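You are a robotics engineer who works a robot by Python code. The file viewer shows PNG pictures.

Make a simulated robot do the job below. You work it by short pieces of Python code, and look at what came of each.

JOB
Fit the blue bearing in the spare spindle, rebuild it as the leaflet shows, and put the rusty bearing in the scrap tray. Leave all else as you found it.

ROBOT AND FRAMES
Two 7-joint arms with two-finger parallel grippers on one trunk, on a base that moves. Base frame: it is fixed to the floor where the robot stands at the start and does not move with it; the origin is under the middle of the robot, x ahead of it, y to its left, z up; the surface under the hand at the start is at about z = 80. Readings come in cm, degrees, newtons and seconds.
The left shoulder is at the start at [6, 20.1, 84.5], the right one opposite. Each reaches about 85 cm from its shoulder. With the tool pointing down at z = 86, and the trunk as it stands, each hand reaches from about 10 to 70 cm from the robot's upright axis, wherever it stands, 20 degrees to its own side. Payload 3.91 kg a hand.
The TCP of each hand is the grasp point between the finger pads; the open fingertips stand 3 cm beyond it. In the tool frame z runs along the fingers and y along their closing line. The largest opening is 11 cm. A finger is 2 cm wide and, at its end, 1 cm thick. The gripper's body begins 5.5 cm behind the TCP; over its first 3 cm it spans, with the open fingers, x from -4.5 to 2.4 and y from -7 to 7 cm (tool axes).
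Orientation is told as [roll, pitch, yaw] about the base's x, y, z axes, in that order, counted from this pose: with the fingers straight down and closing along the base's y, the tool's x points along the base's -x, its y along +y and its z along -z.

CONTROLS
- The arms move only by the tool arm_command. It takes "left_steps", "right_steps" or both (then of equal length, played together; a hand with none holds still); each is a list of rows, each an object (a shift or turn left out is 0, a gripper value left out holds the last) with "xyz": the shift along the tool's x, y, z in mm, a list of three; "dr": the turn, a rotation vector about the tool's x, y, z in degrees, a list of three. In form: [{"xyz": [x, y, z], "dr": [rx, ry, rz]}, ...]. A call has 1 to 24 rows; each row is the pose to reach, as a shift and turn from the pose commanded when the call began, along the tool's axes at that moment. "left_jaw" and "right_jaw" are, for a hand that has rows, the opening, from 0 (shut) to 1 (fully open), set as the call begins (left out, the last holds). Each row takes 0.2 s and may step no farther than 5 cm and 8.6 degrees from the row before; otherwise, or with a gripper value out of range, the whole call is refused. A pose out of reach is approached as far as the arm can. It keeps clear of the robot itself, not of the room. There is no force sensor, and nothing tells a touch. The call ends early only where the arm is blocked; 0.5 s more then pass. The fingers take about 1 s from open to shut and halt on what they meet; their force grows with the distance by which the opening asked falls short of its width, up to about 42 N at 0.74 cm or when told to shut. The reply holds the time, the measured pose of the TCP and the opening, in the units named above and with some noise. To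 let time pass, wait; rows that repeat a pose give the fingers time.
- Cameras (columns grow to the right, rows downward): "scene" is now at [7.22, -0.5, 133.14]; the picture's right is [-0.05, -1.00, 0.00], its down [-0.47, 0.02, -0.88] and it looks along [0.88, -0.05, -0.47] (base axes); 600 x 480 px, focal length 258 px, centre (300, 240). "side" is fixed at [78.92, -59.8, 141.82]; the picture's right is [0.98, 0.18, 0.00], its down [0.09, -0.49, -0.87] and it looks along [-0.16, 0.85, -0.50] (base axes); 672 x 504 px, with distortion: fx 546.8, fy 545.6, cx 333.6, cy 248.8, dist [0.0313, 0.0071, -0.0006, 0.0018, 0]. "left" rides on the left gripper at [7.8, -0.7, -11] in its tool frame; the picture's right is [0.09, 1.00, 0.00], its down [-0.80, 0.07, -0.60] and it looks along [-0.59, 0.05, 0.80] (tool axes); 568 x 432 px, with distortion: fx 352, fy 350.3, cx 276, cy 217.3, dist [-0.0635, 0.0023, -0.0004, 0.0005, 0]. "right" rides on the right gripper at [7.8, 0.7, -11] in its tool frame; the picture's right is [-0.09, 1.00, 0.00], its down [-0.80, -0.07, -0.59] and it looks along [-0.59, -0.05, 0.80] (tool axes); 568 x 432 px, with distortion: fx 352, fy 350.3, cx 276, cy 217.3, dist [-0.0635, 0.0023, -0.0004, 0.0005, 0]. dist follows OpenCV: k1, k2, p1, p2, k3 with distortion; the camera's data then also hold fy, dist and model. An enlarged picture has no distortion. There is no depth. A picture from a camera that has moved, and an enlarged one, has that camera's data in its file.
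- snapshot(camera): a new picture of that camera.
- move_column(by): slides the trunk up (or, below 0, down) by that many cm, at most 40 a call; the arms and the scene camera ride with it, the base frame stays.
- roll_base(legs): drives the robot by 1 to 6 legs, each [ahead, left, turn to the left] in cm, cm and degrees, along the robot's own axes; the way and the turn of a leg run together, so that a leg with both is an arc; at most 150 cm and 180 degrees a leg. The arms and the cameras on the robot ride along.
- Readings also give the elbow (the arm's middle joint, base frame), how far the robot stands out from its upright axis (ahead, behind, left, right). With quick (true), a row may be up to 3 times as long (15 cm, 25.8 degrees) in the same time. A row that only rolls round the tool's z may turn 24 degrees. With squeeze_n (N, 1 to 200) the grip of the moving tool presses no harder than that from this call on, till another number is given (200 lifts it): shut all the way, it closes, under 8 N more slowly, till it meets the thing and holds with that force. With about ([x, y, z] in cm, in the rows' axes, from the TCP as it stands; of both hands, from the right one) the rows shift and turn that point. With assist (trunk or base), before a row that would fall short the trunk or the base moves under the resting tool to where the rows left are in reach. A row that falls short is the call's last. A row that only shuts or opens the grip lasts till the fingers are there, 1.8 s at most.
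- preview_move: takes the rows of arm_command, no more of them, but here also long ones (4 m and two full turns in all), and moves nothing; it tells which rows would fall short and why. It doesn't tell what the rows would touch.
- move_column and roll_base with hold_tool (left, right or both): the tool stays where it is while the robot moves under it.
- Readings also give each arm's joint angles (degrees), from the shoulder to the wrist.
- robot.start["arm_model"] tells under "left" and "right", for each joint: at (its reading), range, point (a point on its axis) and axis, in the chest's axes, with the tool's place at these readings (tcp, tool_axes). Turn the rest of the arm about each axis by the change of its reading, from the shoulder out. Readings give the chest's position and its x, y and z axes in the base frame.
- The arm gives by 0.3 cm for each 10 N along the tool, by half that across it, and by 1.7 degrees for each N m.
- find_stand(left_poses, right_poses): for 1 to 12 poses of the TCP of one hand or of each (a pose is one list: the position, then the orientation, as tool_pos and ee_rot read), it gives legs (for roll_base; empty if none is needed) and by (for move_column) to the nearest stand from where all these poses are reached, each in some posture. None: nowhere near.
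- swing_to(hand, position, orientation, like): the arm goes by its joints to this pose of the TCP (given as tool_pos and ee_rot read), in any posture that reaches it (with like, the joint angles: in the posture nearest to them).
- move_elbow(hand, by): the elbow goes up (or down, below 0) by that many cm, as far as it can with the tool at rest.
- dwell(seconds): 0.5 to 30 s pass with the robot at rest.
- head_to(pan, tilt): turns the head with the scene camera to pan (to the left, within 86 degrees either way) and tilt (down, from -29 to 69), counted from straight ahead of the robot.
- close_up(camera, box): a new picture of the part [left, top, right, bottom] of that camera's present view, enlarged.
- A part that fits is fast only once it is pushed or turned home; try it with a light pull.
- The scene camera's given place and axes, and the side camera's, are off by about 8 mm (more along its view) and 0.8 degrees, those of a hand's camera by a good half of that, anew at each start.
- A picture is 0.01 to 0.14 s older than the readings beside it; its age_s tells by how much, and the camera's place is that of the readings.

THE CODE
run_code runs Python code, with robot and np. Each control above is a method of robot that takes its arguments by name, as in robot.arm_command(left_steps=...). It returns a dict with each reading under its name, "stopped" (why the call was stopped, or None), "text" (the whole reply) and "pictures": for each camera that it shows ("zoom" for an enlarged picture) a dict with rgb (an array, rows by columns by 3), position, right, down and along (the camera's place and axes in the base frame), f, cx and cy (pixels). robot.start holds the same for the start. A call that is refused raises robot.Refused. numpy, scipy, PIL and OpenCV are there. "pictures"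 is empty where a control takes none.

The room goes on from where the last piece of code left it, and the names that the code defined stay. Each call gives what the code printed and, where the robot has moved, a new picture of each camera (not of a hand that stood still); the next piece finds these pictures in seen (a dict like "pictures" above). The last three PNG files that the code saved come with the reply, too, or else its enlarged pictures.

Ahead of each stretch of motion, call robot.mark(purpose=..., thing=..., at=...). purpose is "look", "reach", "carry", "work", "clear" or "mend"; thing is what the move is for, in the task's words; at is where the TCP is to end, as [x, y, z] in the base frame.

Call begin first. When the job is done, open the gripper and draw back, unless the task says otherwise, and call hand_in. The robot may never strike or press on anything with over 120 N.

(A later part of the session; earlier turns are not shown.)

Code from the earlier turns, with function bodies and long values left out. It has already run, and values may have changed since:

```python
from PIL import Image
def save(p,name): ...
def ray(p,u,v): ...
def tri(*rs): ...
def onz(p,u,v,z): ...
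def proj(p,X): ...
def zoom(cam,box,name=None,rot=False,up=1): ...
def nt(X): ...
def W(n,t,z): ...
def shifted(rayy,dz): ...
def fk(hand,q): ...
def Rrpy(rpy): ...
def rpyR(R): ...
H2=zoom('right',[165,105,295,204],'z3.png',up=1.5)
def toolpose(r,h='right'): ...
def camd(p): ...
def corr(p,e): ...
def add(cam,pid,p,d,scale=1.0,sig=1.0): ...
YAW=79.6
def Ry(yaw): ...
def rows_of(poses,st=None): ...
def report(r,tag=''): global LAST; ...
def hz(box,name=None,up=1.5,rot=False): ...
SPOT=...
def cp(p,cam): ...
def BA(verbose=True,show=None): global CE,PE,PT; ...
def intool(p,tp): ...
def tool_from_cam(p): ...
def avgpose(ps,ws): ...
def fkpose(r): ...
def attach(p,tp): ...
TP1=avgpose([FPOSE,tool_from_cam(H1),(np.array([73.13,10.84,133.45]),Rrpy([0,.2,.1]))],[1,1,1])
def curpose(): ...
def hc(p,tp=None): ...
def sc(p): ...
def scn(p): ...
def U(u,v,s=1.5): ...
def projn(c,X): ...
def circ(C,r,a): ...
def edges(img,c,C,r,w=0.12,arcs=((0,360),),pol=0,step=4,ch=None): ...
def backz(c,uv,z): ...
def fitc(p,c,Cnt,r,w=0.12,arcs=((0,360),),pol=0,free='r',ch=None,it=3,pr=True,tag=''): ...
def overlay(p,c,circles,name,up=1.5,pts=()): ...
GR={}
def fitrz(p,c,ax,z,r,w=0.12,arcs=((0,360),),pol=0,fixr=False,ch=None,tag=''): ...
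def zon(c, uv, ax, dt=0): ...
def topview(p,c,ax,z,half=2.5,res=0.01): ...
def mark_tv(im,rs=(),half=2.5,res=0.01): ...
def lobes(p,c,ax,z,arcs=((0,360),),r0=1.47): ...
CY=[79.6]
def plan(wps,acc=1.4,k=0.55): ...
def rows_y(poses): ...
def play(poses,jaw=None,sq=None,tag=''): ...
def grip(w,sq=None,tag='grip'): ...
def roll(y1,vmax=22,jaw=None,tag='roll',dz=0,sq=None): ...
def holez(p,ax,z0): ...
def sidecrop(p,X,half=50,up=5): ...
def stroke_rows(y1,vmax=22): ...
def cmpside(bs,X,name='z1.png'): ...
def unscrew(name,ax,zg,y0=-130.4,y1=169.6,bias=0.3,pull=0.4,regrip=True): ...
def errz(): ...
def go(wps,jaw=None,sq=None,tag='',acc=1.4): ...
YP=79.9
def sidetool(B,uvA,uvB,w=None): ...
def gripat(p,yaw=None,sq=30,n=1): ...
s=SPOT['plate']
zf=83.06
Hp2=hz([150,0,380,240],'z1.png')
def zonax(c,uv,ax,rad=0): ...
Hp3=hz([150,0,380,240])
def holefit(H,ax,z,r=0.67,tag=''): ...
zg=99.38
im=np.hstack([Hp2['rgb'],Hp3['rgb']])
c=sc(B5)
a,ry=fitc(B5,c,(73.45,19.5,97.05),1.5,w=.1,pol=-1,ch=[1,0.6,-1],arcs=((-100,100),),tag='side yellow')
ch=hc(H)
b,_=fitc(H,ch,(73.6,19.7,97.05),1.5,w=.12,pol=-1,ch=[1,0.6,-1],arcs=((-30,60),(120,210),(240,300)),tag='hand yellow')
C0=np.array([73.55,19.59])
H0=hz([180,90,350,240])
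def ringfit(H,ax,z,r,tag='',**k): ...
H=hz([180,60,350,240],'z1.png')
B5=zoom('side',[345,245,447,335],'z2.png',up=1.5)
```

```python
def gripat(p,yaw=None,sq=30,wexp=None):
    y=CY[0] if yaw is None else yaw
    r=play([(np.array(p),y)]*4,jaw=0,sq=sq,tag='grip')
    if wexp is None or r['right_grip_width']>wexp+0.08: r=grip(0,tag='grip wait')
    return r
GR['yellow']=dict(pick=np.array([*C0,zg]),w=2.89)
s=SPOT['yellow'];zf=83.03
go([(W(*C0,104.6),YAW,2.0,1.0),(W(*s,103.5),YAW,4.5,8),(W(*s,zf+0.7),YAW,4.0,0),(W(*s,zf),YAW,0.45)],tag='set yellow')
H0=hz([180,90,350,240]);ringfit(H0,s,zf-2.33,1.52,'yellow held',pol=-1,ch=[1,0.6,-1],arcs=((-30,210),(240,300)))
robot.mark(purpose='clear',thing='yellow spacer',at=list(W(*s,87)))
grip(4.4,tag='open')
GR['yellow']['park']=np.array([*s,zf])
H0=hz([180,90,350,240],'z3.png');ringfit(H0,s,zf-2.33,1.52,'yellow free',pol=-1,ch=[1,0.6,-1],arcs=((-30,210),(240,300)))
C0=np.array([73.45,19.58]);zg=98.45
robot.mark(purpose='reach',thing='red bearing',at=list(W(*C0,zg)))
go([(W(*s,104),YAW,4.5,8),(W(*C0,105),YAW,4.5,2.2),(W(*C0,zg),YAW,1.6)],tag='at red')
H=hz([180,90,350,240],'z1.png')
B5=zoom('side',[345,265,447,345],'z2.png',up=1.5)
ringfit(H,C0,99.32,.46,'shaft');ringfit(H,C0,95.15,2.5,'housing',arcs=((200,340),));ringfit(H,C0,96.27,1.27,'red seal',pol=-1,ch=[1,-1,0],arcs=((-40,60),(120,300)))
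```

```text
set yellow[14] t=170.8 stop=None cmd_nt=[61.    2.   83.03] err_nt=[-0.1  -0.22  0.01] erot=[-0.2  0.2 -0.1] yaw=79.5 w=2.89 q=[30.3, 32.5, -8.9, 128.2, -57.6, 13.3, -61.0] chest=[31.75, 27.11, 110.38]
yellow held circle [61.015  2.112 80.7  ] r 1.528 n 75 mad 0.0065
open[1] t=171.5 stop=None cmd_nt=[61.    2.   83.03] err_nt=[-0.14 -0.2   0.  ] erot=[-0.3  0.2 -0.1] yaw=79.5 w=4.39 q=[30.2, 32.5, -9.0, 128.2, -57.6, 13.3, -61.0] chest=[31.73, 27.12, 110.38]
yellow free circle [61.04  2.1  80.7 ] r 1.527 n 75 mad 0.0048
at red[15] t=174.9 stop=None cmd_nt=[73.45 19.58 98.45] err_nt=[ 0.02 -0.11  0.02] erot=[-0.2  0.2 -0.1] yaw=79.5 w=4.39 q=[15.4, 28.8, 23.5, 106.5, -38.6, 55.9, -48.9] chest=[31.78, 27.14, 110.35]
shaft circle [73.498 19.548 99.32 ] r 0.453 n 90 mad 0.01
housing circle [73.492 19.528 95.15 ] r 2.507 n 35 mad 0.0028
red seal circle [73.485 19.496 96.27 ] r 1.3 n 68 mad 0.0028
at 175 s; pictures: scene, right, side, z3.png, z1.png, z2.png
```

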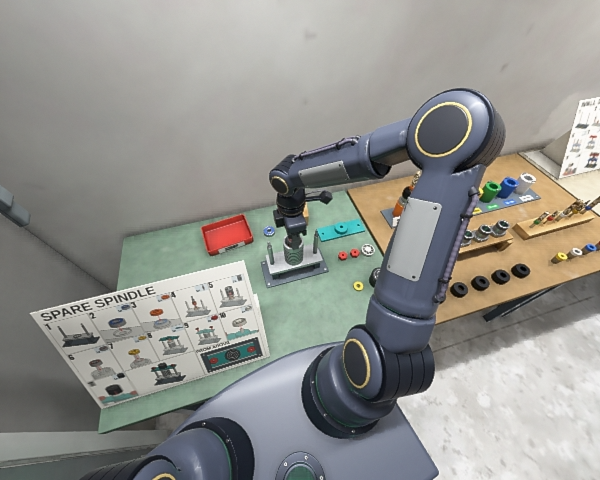

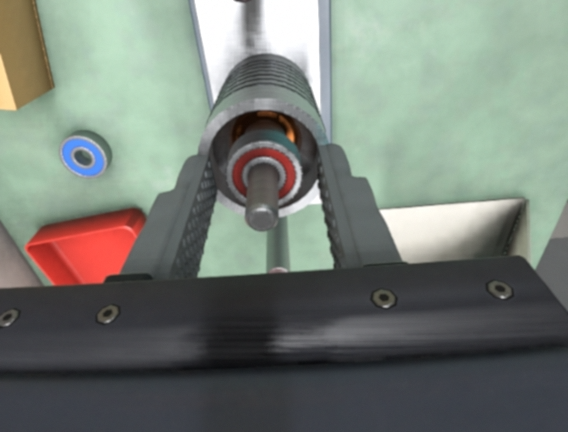

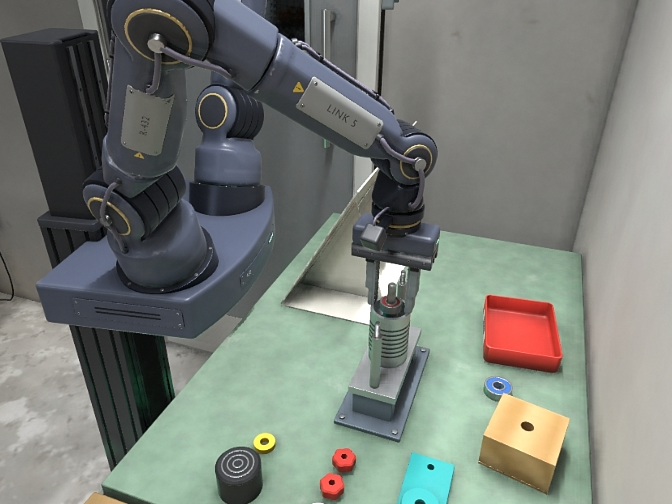

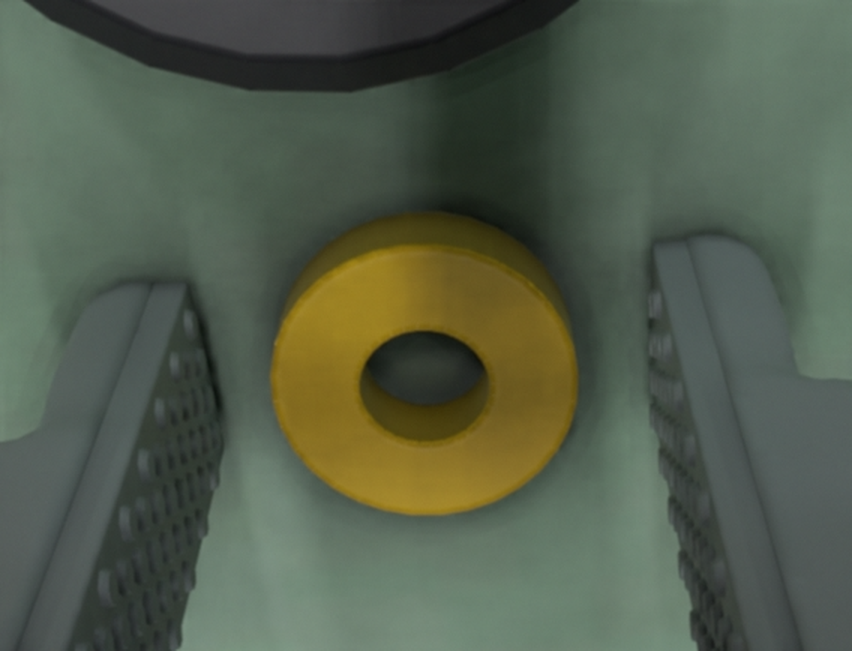

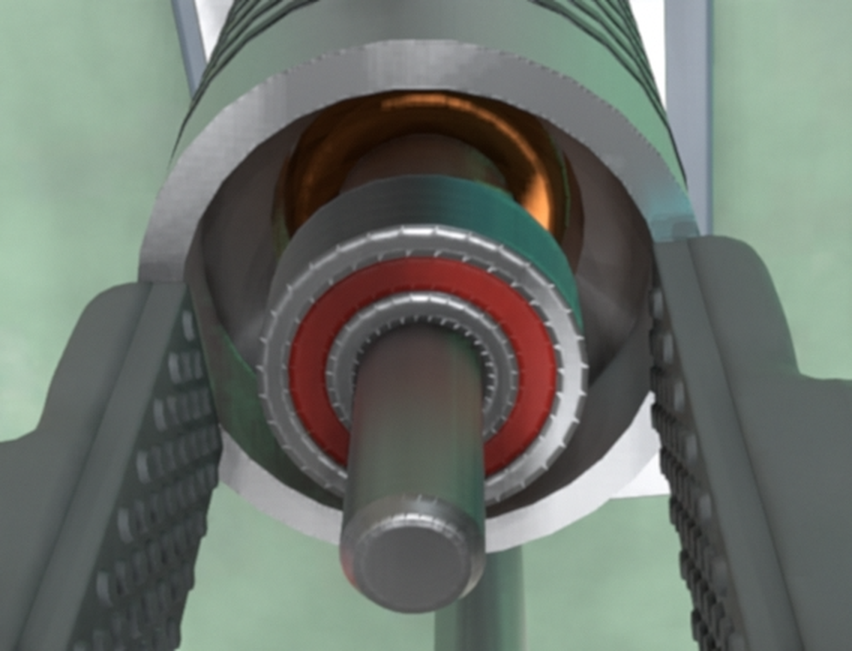

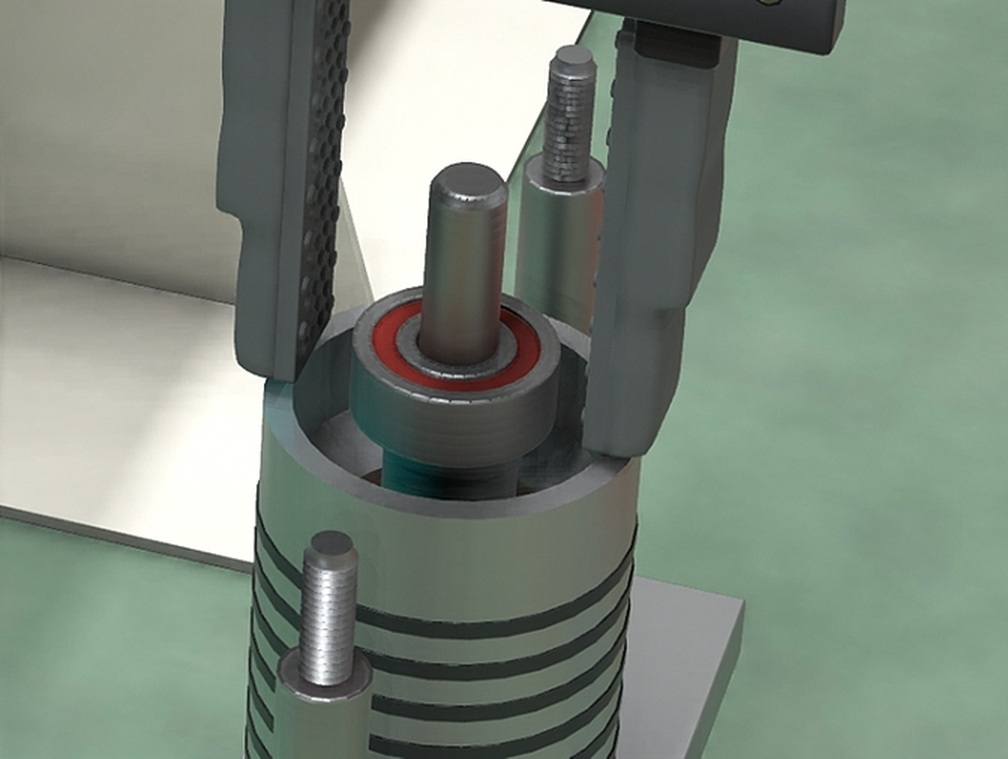

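```python
grip(0,sq=28)
H0=hz([180,90,350,240]);ringfit(H0,C0,96.27,1.3,'red seal',pol=-1,ch=[1,-1,0],arcs=((-40,60),(120,300)))
robot.mark(purpose='carry',thing='red bearing',at=list(W(*SPOT['red'],83.3)))
C0=np.array([73.42,19.56])
go([(W(*C0,zg+1.6),YAW,0.5)],tag='lift')
H=hz([180,90,350,240],'z1.png')
B5=zoom('side',[345,265,447,345],'z2.png',up=1.5)
ringfit(H,C0,96.27+1.6,1.3,'red seal',pol=-1,ch=[1,-1,0],arcs=((-40,60),(120,300)))
```

```text
grip[1] t=176.1 stop=None cmd_nt=[73.45 19.58 98.45] err_nt=[ 0.02 -0.07  0.03] erot=[-0.3  0.  -0.1] yaw=79.5 w=3.09 q=[15.2, 28.8, 23.4, 106.6, -38.8, 55.7, -48.6] chest=[31.79, 27.14, 110.35]
red seal circle [73.461 19.576 96.27 ] r 1.307 n 68 mad 0.0027
lift[4] t=177.3 stop=None cmd_nt=[ 73.42  19.56 100.05] err_nt=[-0.   -0.03  0.06] erot=[-0.3  0.  -0.1] yaw=79.5 w=3.09 q=[15.2, 26.9, 24.2, 105.9, -37.2, 58.0, -49.8] chest=[31.78, 27.15, 110.35]
red seal circle [73.431 19.554 97.87 ] r 1.305 n 70 mad 0.0034
at 177 s; pictures: scene, right, side, z1.png, z2.png
```

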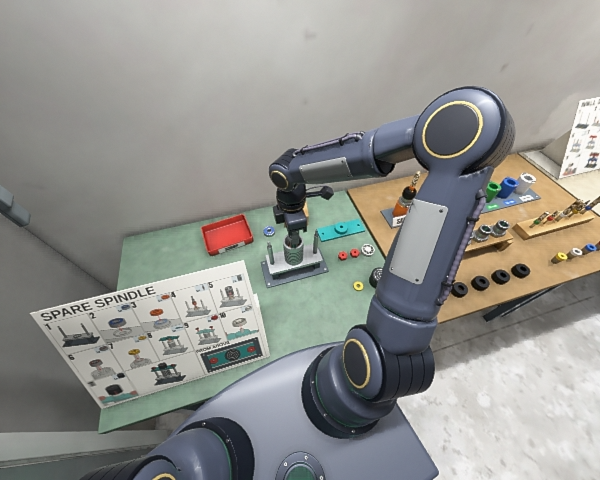

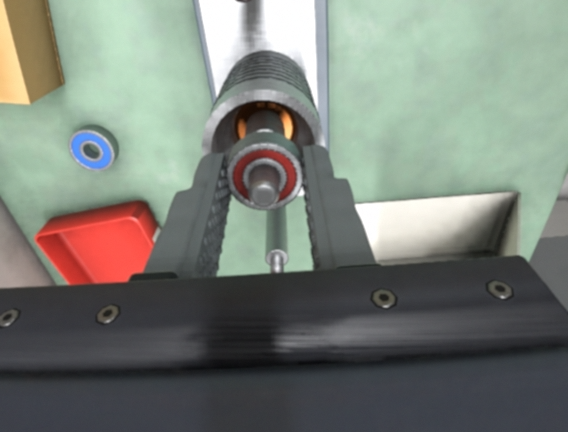

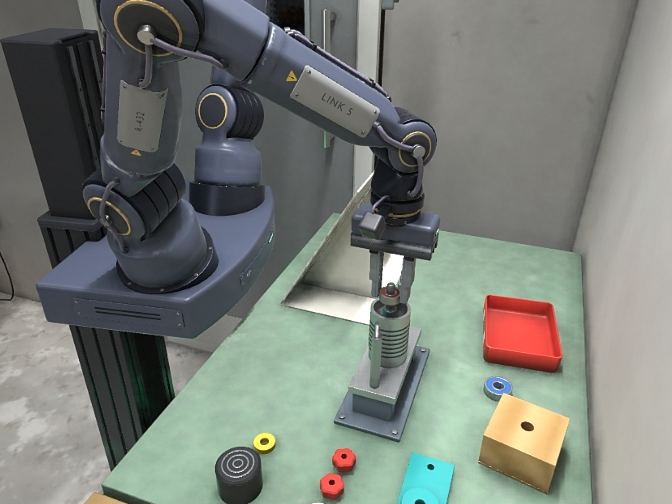

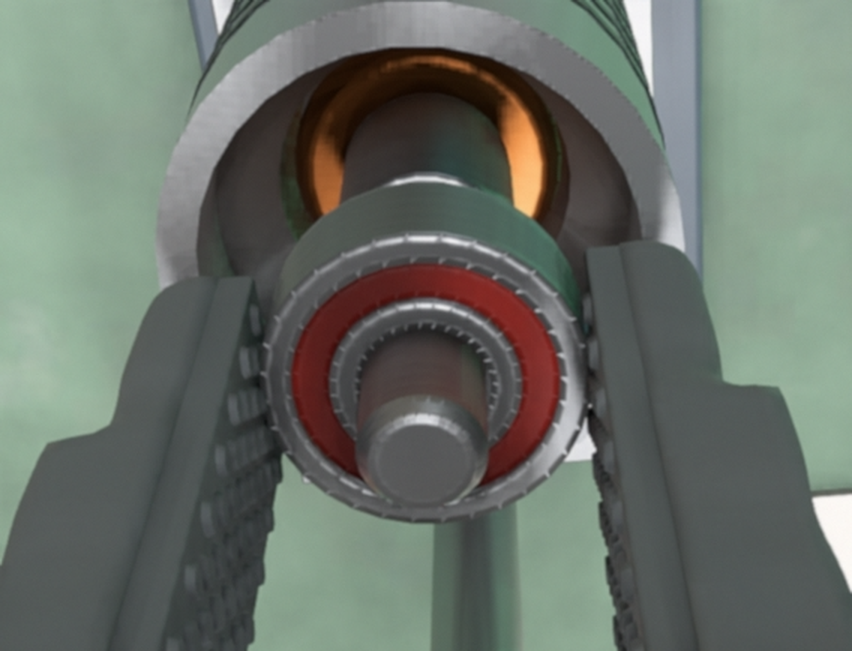

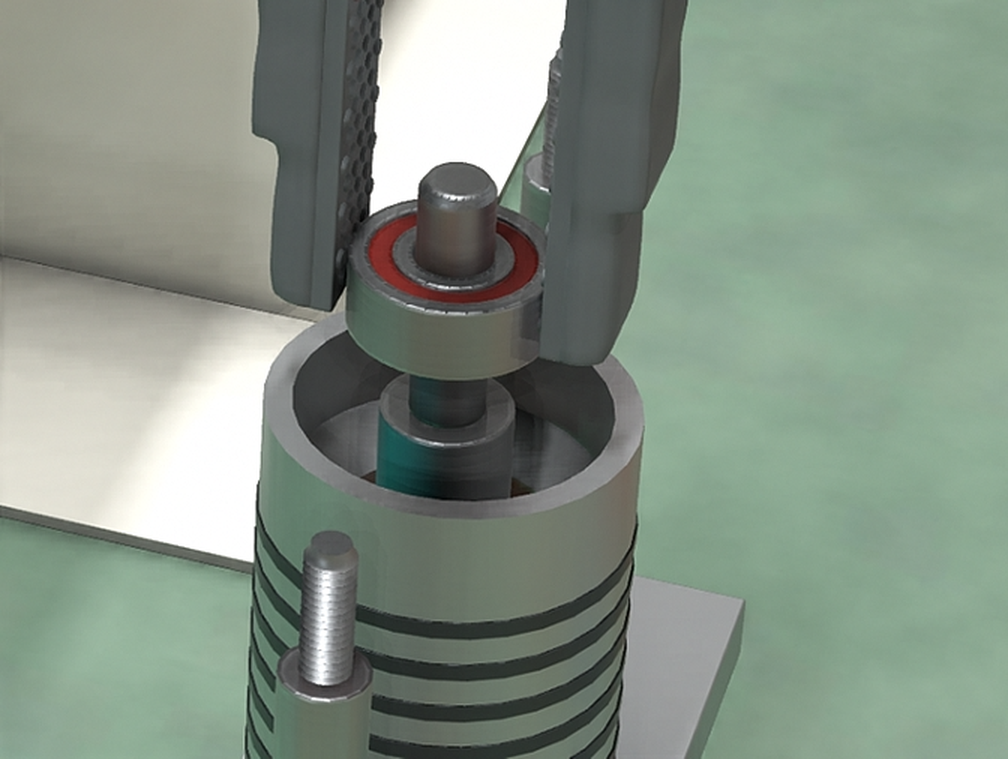

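```python
GR['red']=dict(pick=np.array([*C0,zg]),w=3.09)
s=SPOT['red'];zf=83.32
C0=np.array([73.49,19.58])
go([(W(*C0,103.2),YAW,0.9,0),(W(*C0,105),YAW,2.0,1.5),(W(*s,104),YAW,4.5,7),(W(*s,zf+0.7),YAW,4.0,0),(W(*s,zf),YAW,0.45)],tag='set red')
H0=hz([180,90,350,240]);ringfit(H0,s,zf-2.18,1.3,'red held',pol=-1,ch=[1,-1,0])
robot.mark(purpose='clear',thing='red bearing',at=list(W(*s,87)))
grip(4.5,tag='open')
GR['red']['park']=np.array([*s,zf])
H0=hz([180,90,350,240],'z3.png');ringfit(H0,s,zf-2.18,1.3,'red free',pol=-1,ch=[1,-1,0])
C0=np.array([73.45,19.56]);zg=95.4
robot.mark(purpose='reach',thing='ribbed housing',at=list(W(*C0,zg)))
go([(W(*s,104),YAW,4.5,7),(W(*C0,105),YAW,4.5,2.2),(W(*C0,zg),YAW,2.2)],jaw=7.4,tag='at housing')
H=hz([170,100,360,270],'z1.png')
B5=zoom('side',[345,265,447,365],'z2.png',up=1.5)
ringfit(H,C0,95.15,2.5,'housing in',arcs=((-30,30),(150,390)));ringfit(H,C0,95.15,2.95,'housing out',arcs=((-30,30),(150,390)))
```

```text
set red[17] t=180.9 stop=None cmd_nt=[61.    7.5  83.32] err_nt=[-0.01 -0.09  0.08] erot=[ 0.   0.2 -0.2] yaw=79.4 w=3.09 q=[26.1, 34.4, -1.8, 131.8, -75.9, 17.3, -33.0] chest=[31.8, 27.18, 110.33]
red held circle [61.013  7.48  81.14 ] r 1.304 n 90 mad 0.002
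open[1] t=181.7 stop=None cmd_nt=[61.    7.5  83.32] err_nt=[-0.01 -0.06  0.07] erot=[ 0.   0.2 -0.2] yaw=79.4 w=4.5 q=[26.1, 34.5, -1.8, 131.8, -75.8, 17.3, -33.0] chest=[31.79, 27.18, 110.33]
red free circle [61.012  7.416 81.14 ] r 1.294 n 90 mad 0.0029
at housing[15] t=185.2 stop=None cmd_nt=[73.45 19.56 95.4 ] err_nt=[ 0.06 -0.05  0.08] erot=[0.1 0.  0. ] yaw=79.6 w=7.38 q=[17.2, 32.7, 23.6, 107.8, -43.1, 51.7, -45.9] chest=[31.81, 27.21, 110.33]
housing in circle [73.373 19.465 95.15 ] r 2.495 n 75 mad 0.0028
housing out circle [73.372 19.465 95.15 ] r 2.948 n 75 mad 0.0044
at 185 s; pictures: scene, right, side, z3.png, z1.png, z2.png
```

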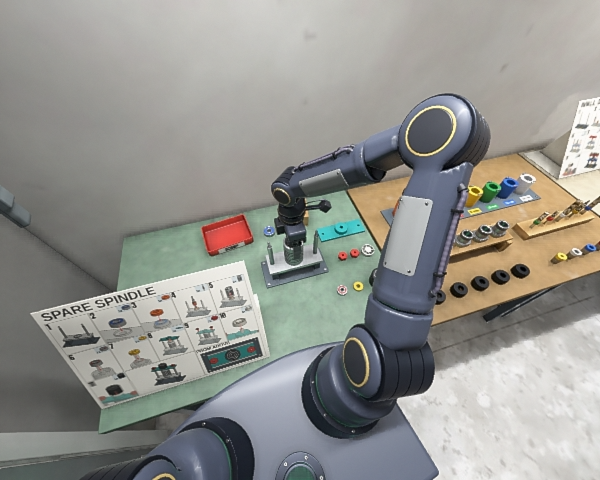

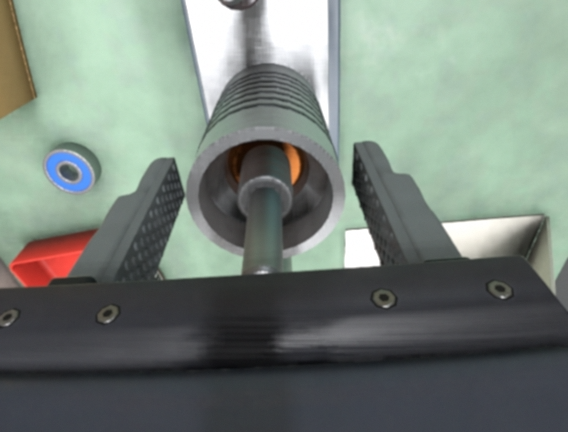

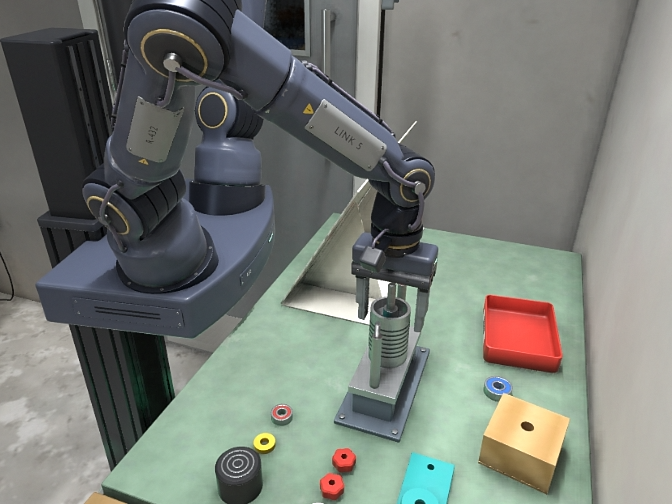

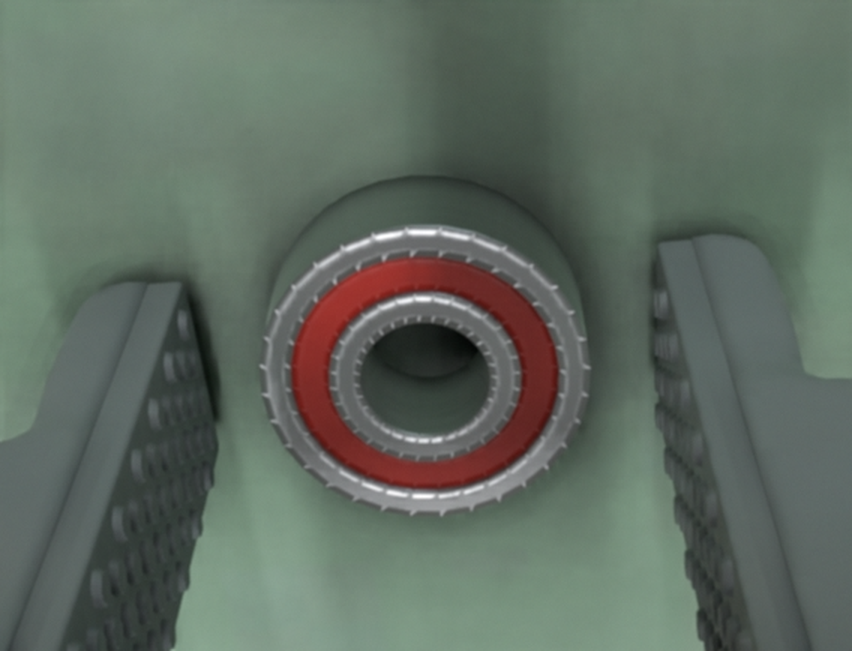

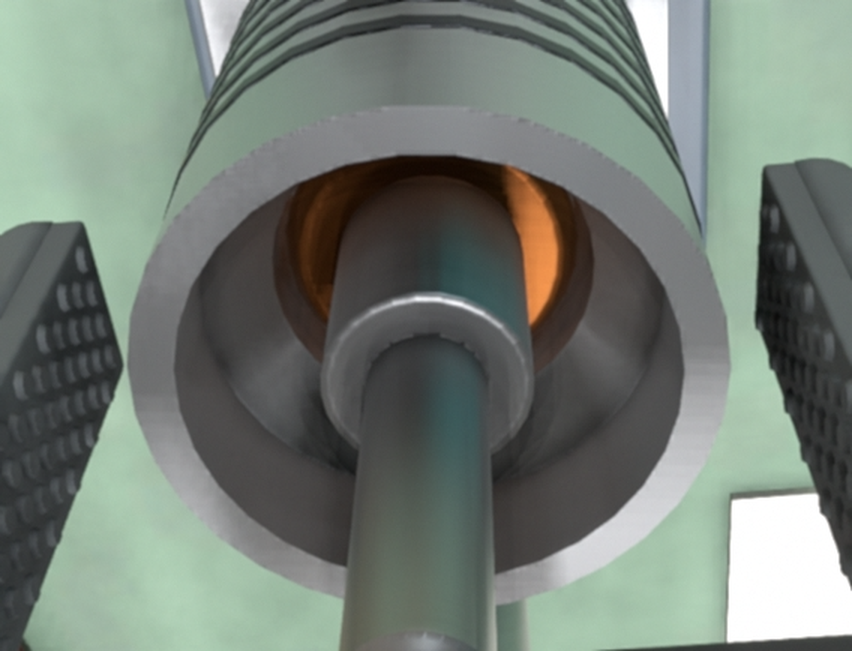

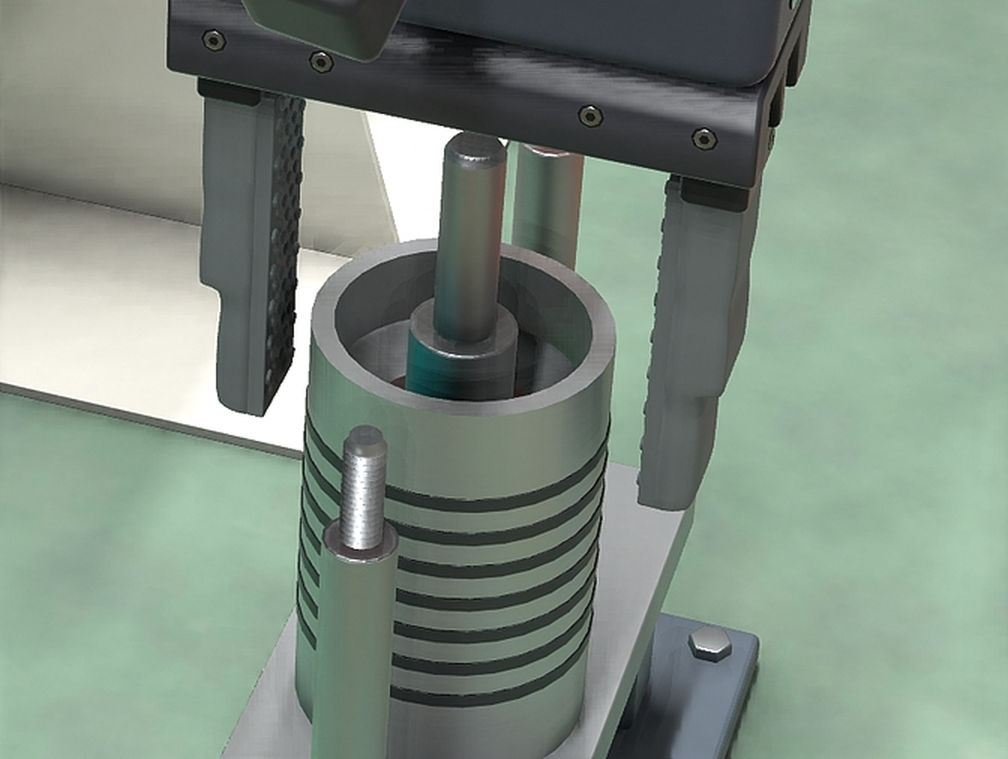

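```python
C0=np.array([73.39,19.50])
gripat(W(*C0,zg),sq=35,wexp=5.85)
H0=hz([170,100,360,270]);ringfit(H0,C0,95.15,2.5,'housing in',arcs=((-30,30),(150,390)))
GR['housing']=dict(pick=np.array([*C0,zg]))
robot.mark(purpose='carry',thing='ribbed housing',at=list(W(*SPOT['housing'],89.25)))
go([(W(*C0,zg+1),YAW,0.5),(W(*C0,zg+4.5),YAW,1.0)],tag='lift')
H=hz([170,100,360,270],'z1.png')
B5=zoom('side',[335,265,455,385],'z2.png',up=1.5)
ringfit(H,C0,95.15+4.5,2.5,'housing in',arcs=((-30,30),(150,390)))
```

```text
grip[4] t=186.7 stop=None cmd_nt=[73.39 19.5  95.4 ] err_nt=[ 0.12 -0.04  0.12] erot=[0.2 0.1 0. ] yaw=79.6 w=5.91 q=[17.3, 32.7, 23.7, 107.7, -42.9, 51.9, -46.2] chest=[31.81, 27.2, 110.33]
housing in circle [73.389 19.507 95.15 ] r 2.498 n 75 mad 0.0031
lift[6] t=188.4 stop=None cmd_nt=[73.39 19.5  99.9 ] err_nt=[-0.14 -0.19  0.1 ] erot=[0.1 0.1 0. ] yaw=79.6 w=5.91 q=[17.3, 27.2, 26.3, 106.1, -37.9, 58.1, -49.7] chest=[31.84, 27.19, 110.33]
housing in circle [73.39  19.506 99.65 ] r 2.499 n 75 mad 0.0029
at 188 s; pictures: scene, right, side, z1.png, z2.png
```

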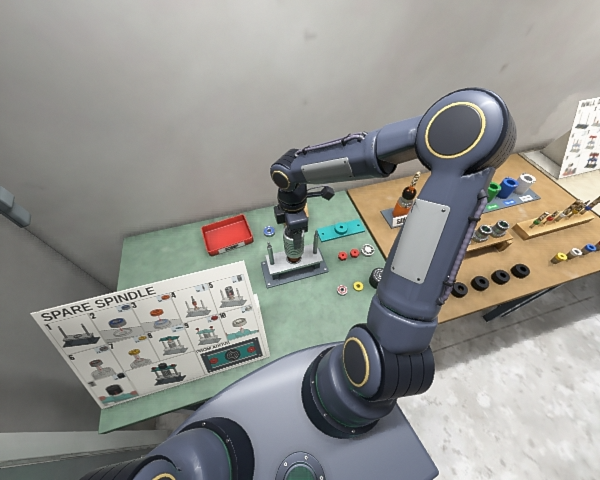

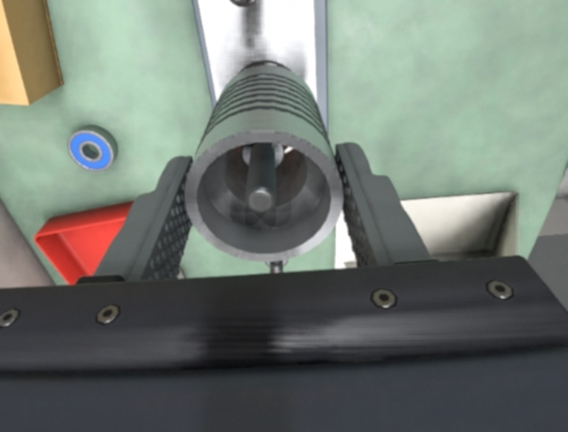

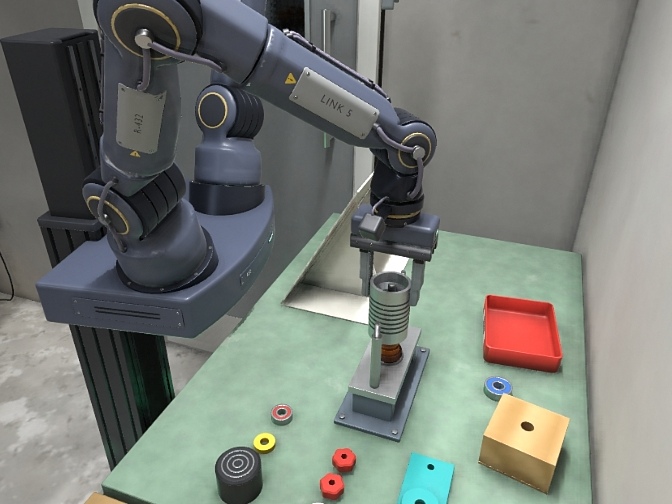

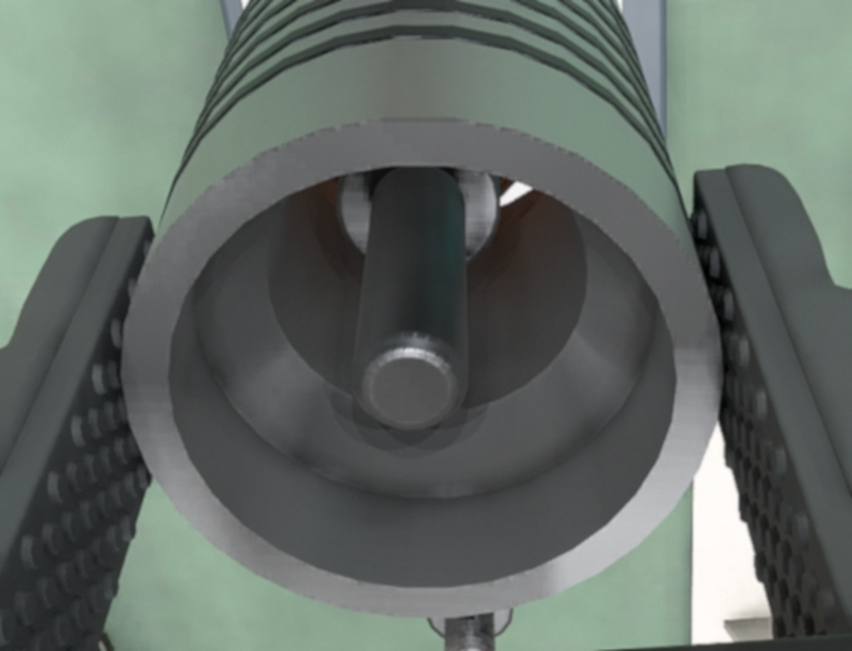

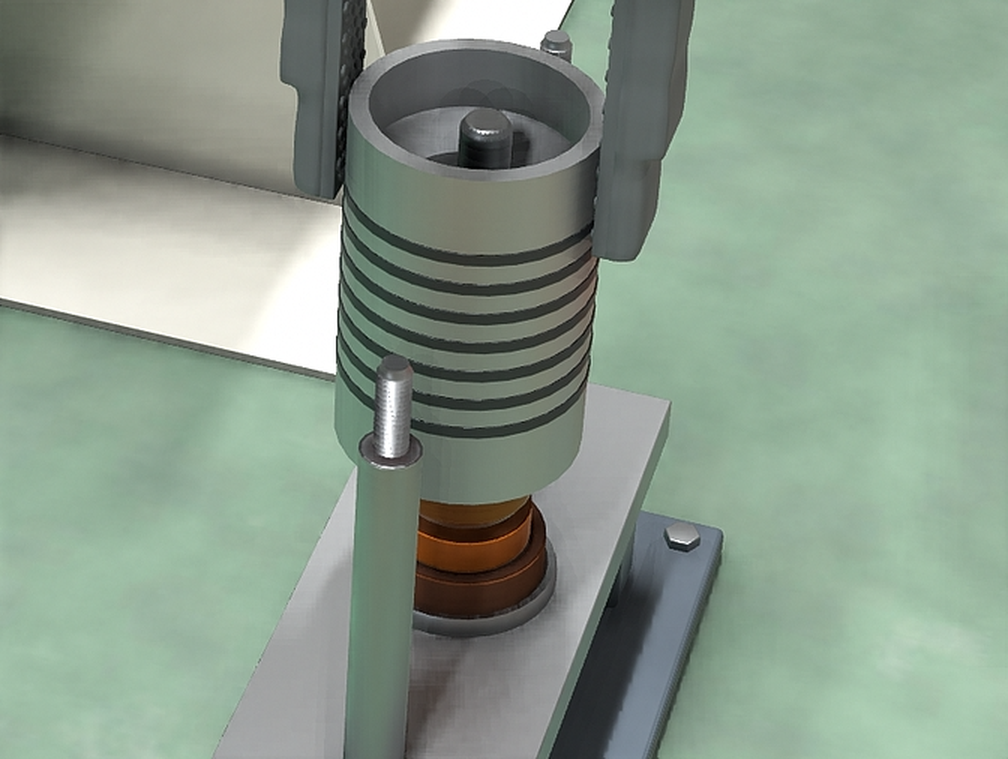

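```python
s=SPOT['housing']=(61,22.5);zf=89.22
C0=np.array([73.47,19.57])
wp=[(W(*C0,102),YAW,1.3,0),(W(*C0,112),YAW,2.2,2.2),(W(*s,110.5),YAW,3.5,4.5),(W(*s,zf+0.8),YAW,3.8,0),(W(*s,zf),YAW,0.4)]
ps=plan(wp,1.1);print(len(ps),robot.preview_move(right_steps=rows_y(ps[:24]))['text'])
go(wp,tag='set housing',acc=1.1)
H0=hz([170,100,360,270],'z3.png');ringfit(H0,s,zf-0.25,2.5,'housing held',arcs=((-30,30),(150,390)))
B5=zoom('side',[345,270,447,375],'z2.png',up=1.5)
B6=zoom('scene',[265,220,325,275],'z1.png',up=1.5)
```

```text
19 every row is in reach
set housing[19] t=192.5 stop=None cmd_nt=[61.   22.5  89.22] err_nt=[0.06 0.07 0.08] erot=[ 0.1  0.1 -0.1] yaw=79.5 w=5.91 q=[7.5, 34.4, 17.1, 132.1, -62.0, 33.7, -14.3] chest=[31.83, 27.21, 110.38]
housing held circle [60.998 22.5   88.97 ] r 2.499 n 75 mad 0.0033
at 193 s; pictures: scene, right, side, z3.png, z2.png, z1.png
```

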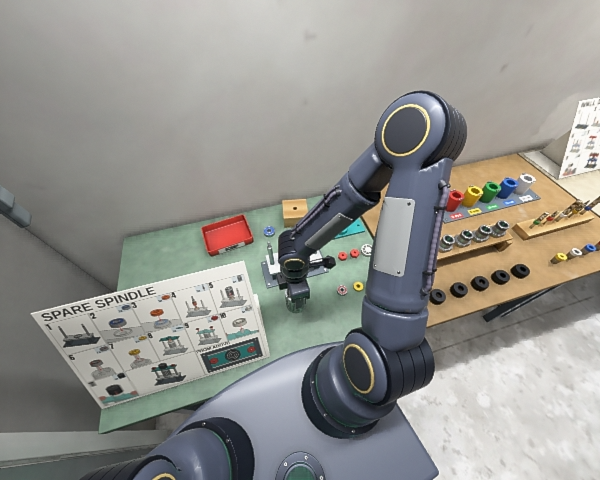

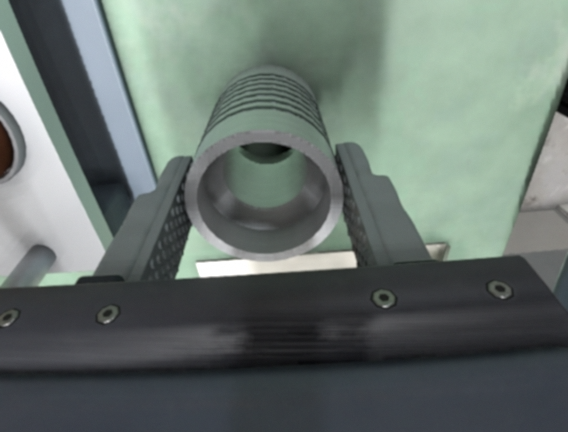

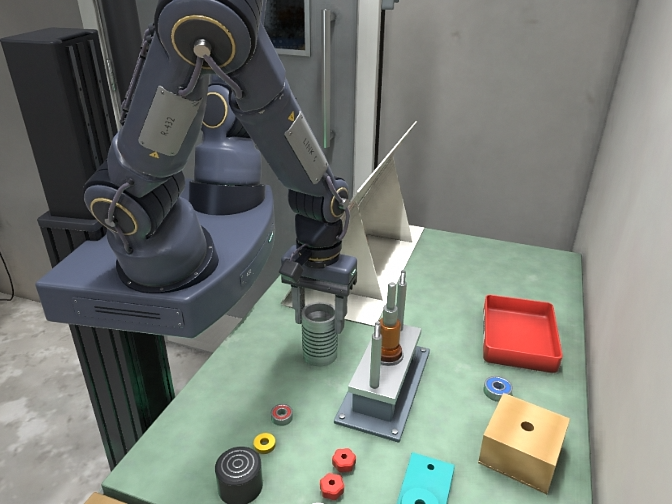

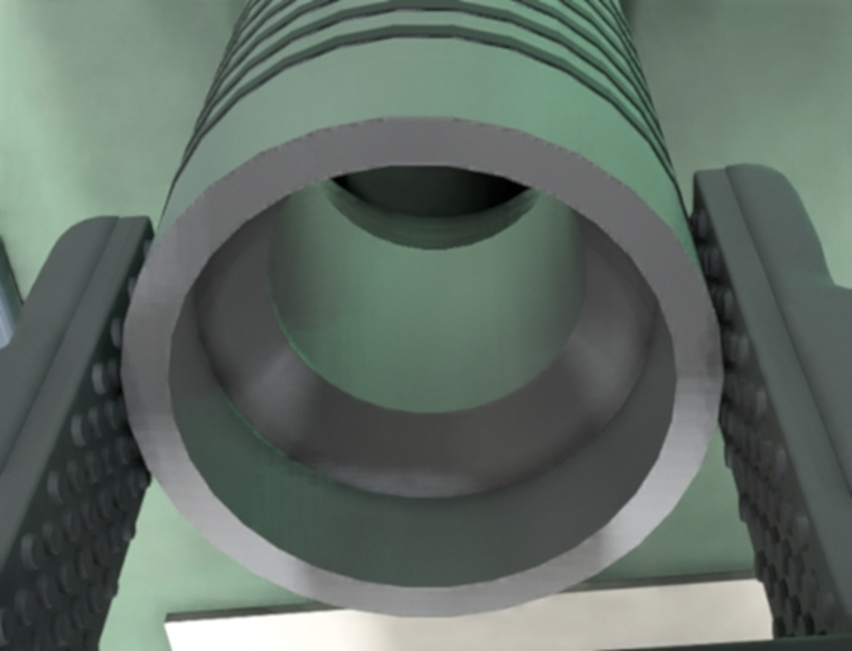

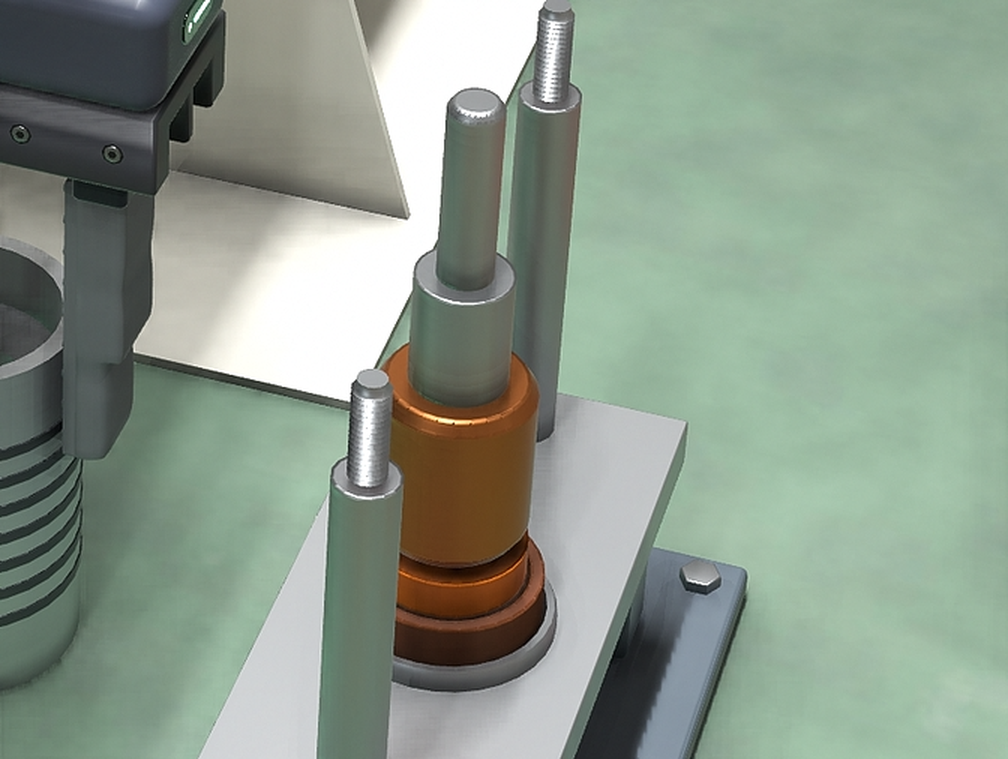

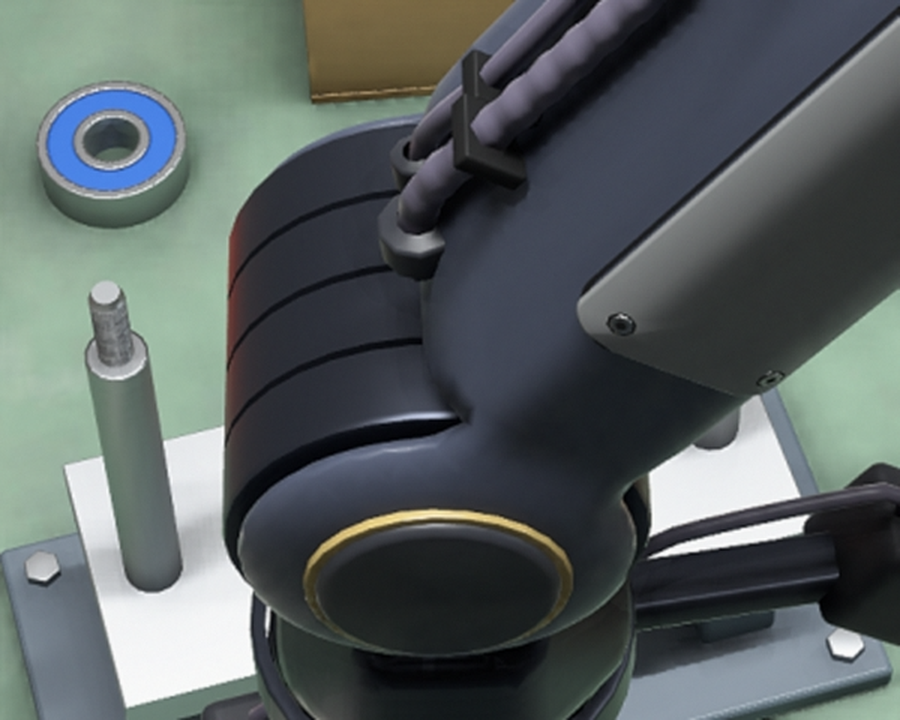

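```python
c=sc(B5);AXS=np.array([73.42,19.47])
fitc(B5,c,(73.45,19.47,99.32),0.46,w=.1,tag='side shaft flat')
print('collar L/R',zonax(c,U(412,272),AXS),zonax(c,U(515,277),AXS),'near',zonax(c,U(457,303),AXS,1.02),'collar bottom near',zonax(c,U(453,406),AXS,1.02))
print('rotor R',zonax(c,U(539,390),AXS),zonax(c,U(531,520),AXS),'near top',zonax(c,U(450,438),AXS,1.6),'near bottom',zonax(c,U(446,566),AXS,1.6))
print('orange R',zonax(c,U(529,560),AXS),'near top',zonax(c,U(446,582),AXS,1.52),'near bottom',zonax(c,U(445,617),AXS,1.52))
print('rusty R',zonax(c,U(545,585),AXS),'near top',zonax(c,U(444,630),AXS,1.88),'near bottom',zonax(c,U(443,665),AXS,1.88))
print('seat R',zonax(c,U(557,615),AXS),'near top',zonax(c,U(442,674),AXS,2.15),'near bottom',zonax(c,U(442,690),AXS,2.15))
Hb=hc(H2,TP1)
fitc(H2,Hb,(90.19,24.28,81.3),1.5,w=.15,pol=-1,ch=[-1,0,1],tag='blue seal outer')
fitc(H2,Hb,(90.19,24.28,81.3),1.87,w=.15,pol=-1,tag='blue outer')
fitc(H2,Hb,(90.19,24.28,81.3),0.68,w=.15,pol=1,tag='blue bore')
fitc(H2,Hb,(94.46,13.17,85.5),0.72,w=.15,pol=1,tag='block hole')
B6=zoom('side',[470,365,560,440],'z1.png',up=1.5)
c6=sc(B6)
fitc(B6,c6,(90.19,24.28,81.4),1.5,w=.15,pol=-1,ch=[-1,0,1],tag='blue seal outer')
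fitc(B6,c6,(94.46,13.17,85.5),0.72,w=.15,pol=1,tag='block hole')
```

```text
side shaft flat circle [73.416 19.469 99.32 ] r 0.447 n 90 mad 0.0093
collar L/R (np.float64(95.05), 1.06) (np.float64(95.13), 1.01) near (np.float64(95.1), 1.03) collar bottom near (np.float64(92.52), 1.02)
rotor R (np.float64(92.37), 1.68) (np.float64(88.97), 1.74) near top (np.float64(92.15), 1.6) near bottom (np.float64(88.83), 1.6)
orange R (np.float64(87.9), 1.77) near top (np.float64(88.34), 1.52) near bottom (np.float64(87.4), 1.52)
rusty R (np.float64(87.29), 2.15) near top (np.float64(87.36), 1.88) near bottom (np.float64(86.41), 1.88)
seat R (np.float64(86.52), 2.45) near top (np.float64(86.4), 2.15) near bottom (np.float64(85.97), 2.15)
blue seal outer circle [90.224 24.287 81.3  ] r 1.72 n 90 mad 0.0024
blue outer circle [90.111 24.169 81.3  ] r 1.891 n 62 mad 0.0075
blue bore circle [90.247 24.304 81.3  ] r 0.796 n 90 mad 0.0019
block hole circle [94.479 13.189 85.5  ] r 0.823 n 90 mad 0.0012
blue seal outer circle [90.192 24.29  81.4  ] r 1.729 n 90 mad 0.0077
block hole circle [94.431 13.22  85.5  ] r 0.837 n 90 mad 0.0017
at 193 s; pictures: z1.png
```

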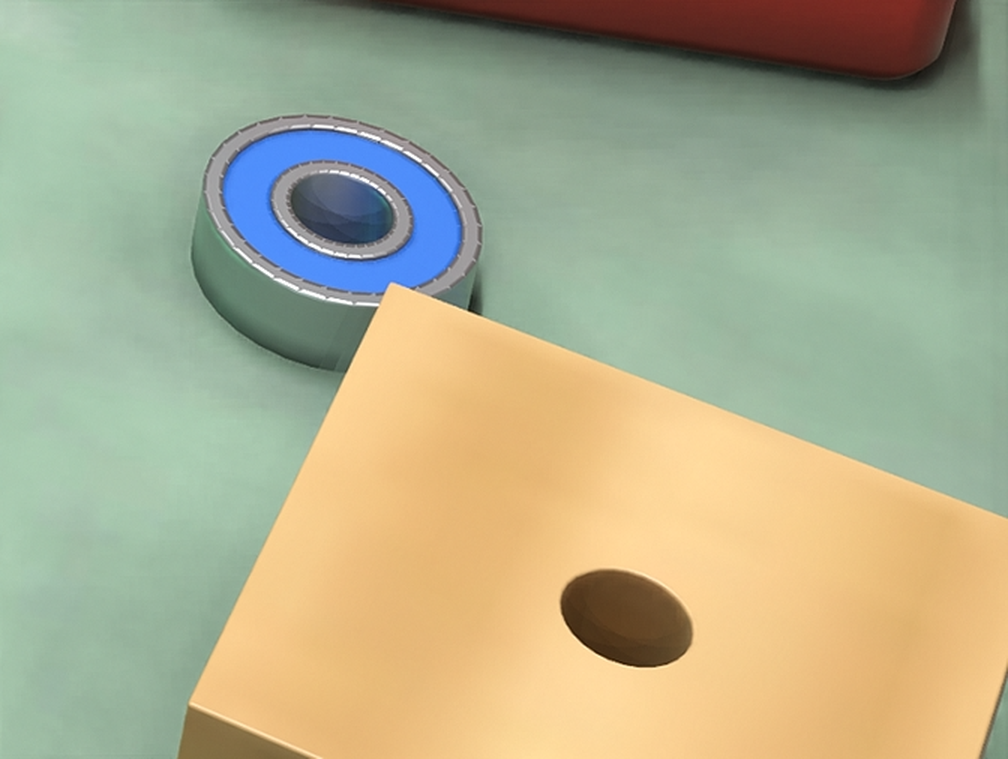

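```python
robot.mark(purpose='clear',thing='ribbed housing',at=list(W(*s,95)))
grip(7.1,tag='open')
GR['housing']['park']=np.array([*s,zf])
H0=hz([170,100,360,270]);ringfit(H0,s,zf-0.25,2.5,'housing free',arcs=((-30,30),(150,390)))
C0=np.array([73.42,19.52]);zg=95.8
robot.mark(purpose='reach',thing='shaft',at=list(W(*C0,zg)))
go([(W(*s,104.5),YAW,4.0,4),(W(*C0,105),YAW,4.0,2.5),(W(*C0,zg),YAW,2.2)],tag='at shaft')
H=hz([190,60,340,270],'z1.png')
B5=zoom('side',[345,270,447,375],'z2.png',up=1.5)
ringfit(H,C0,95.1,1.0,'collar',arcs=((-30,30),(150,390)))
```

```text
open[1] t=193.3 stop=None cmd_nt=[61.   22.5  89.22] err_nt=[0.01 0.   0.  ] erot=[ 0.1  0.1 -0.1] yaw=79.5 w=7.11 q=[7.4, 34.6, 17.1, 132.0, -62.0, 33.7, -14.2] chest=[31.8, 27.24, 110.37]
housing free circle [60.974 22.452 88.97 ] r 2.502 n 75 mad 0.0029
at shaft[13] t=196.2 stop=None cmd_nt=[73.42 19.52 95.8 ] err_nt=[-0.1  -0.18 -0.08] erot=[0.1 0.  0. ] yaw=79.6 w=7.11 q=[17.8, 32.2, 24.4, 108.1, -43.0, 52.3, -46.1] chest=[31.82, 27.22, 110.34]
collar circle [73.529 19.589 95.1  ] r 1.042 n 75 mad 0.0068
at 196 s; pictures: scene, right, side, z1.png, z2.png
```

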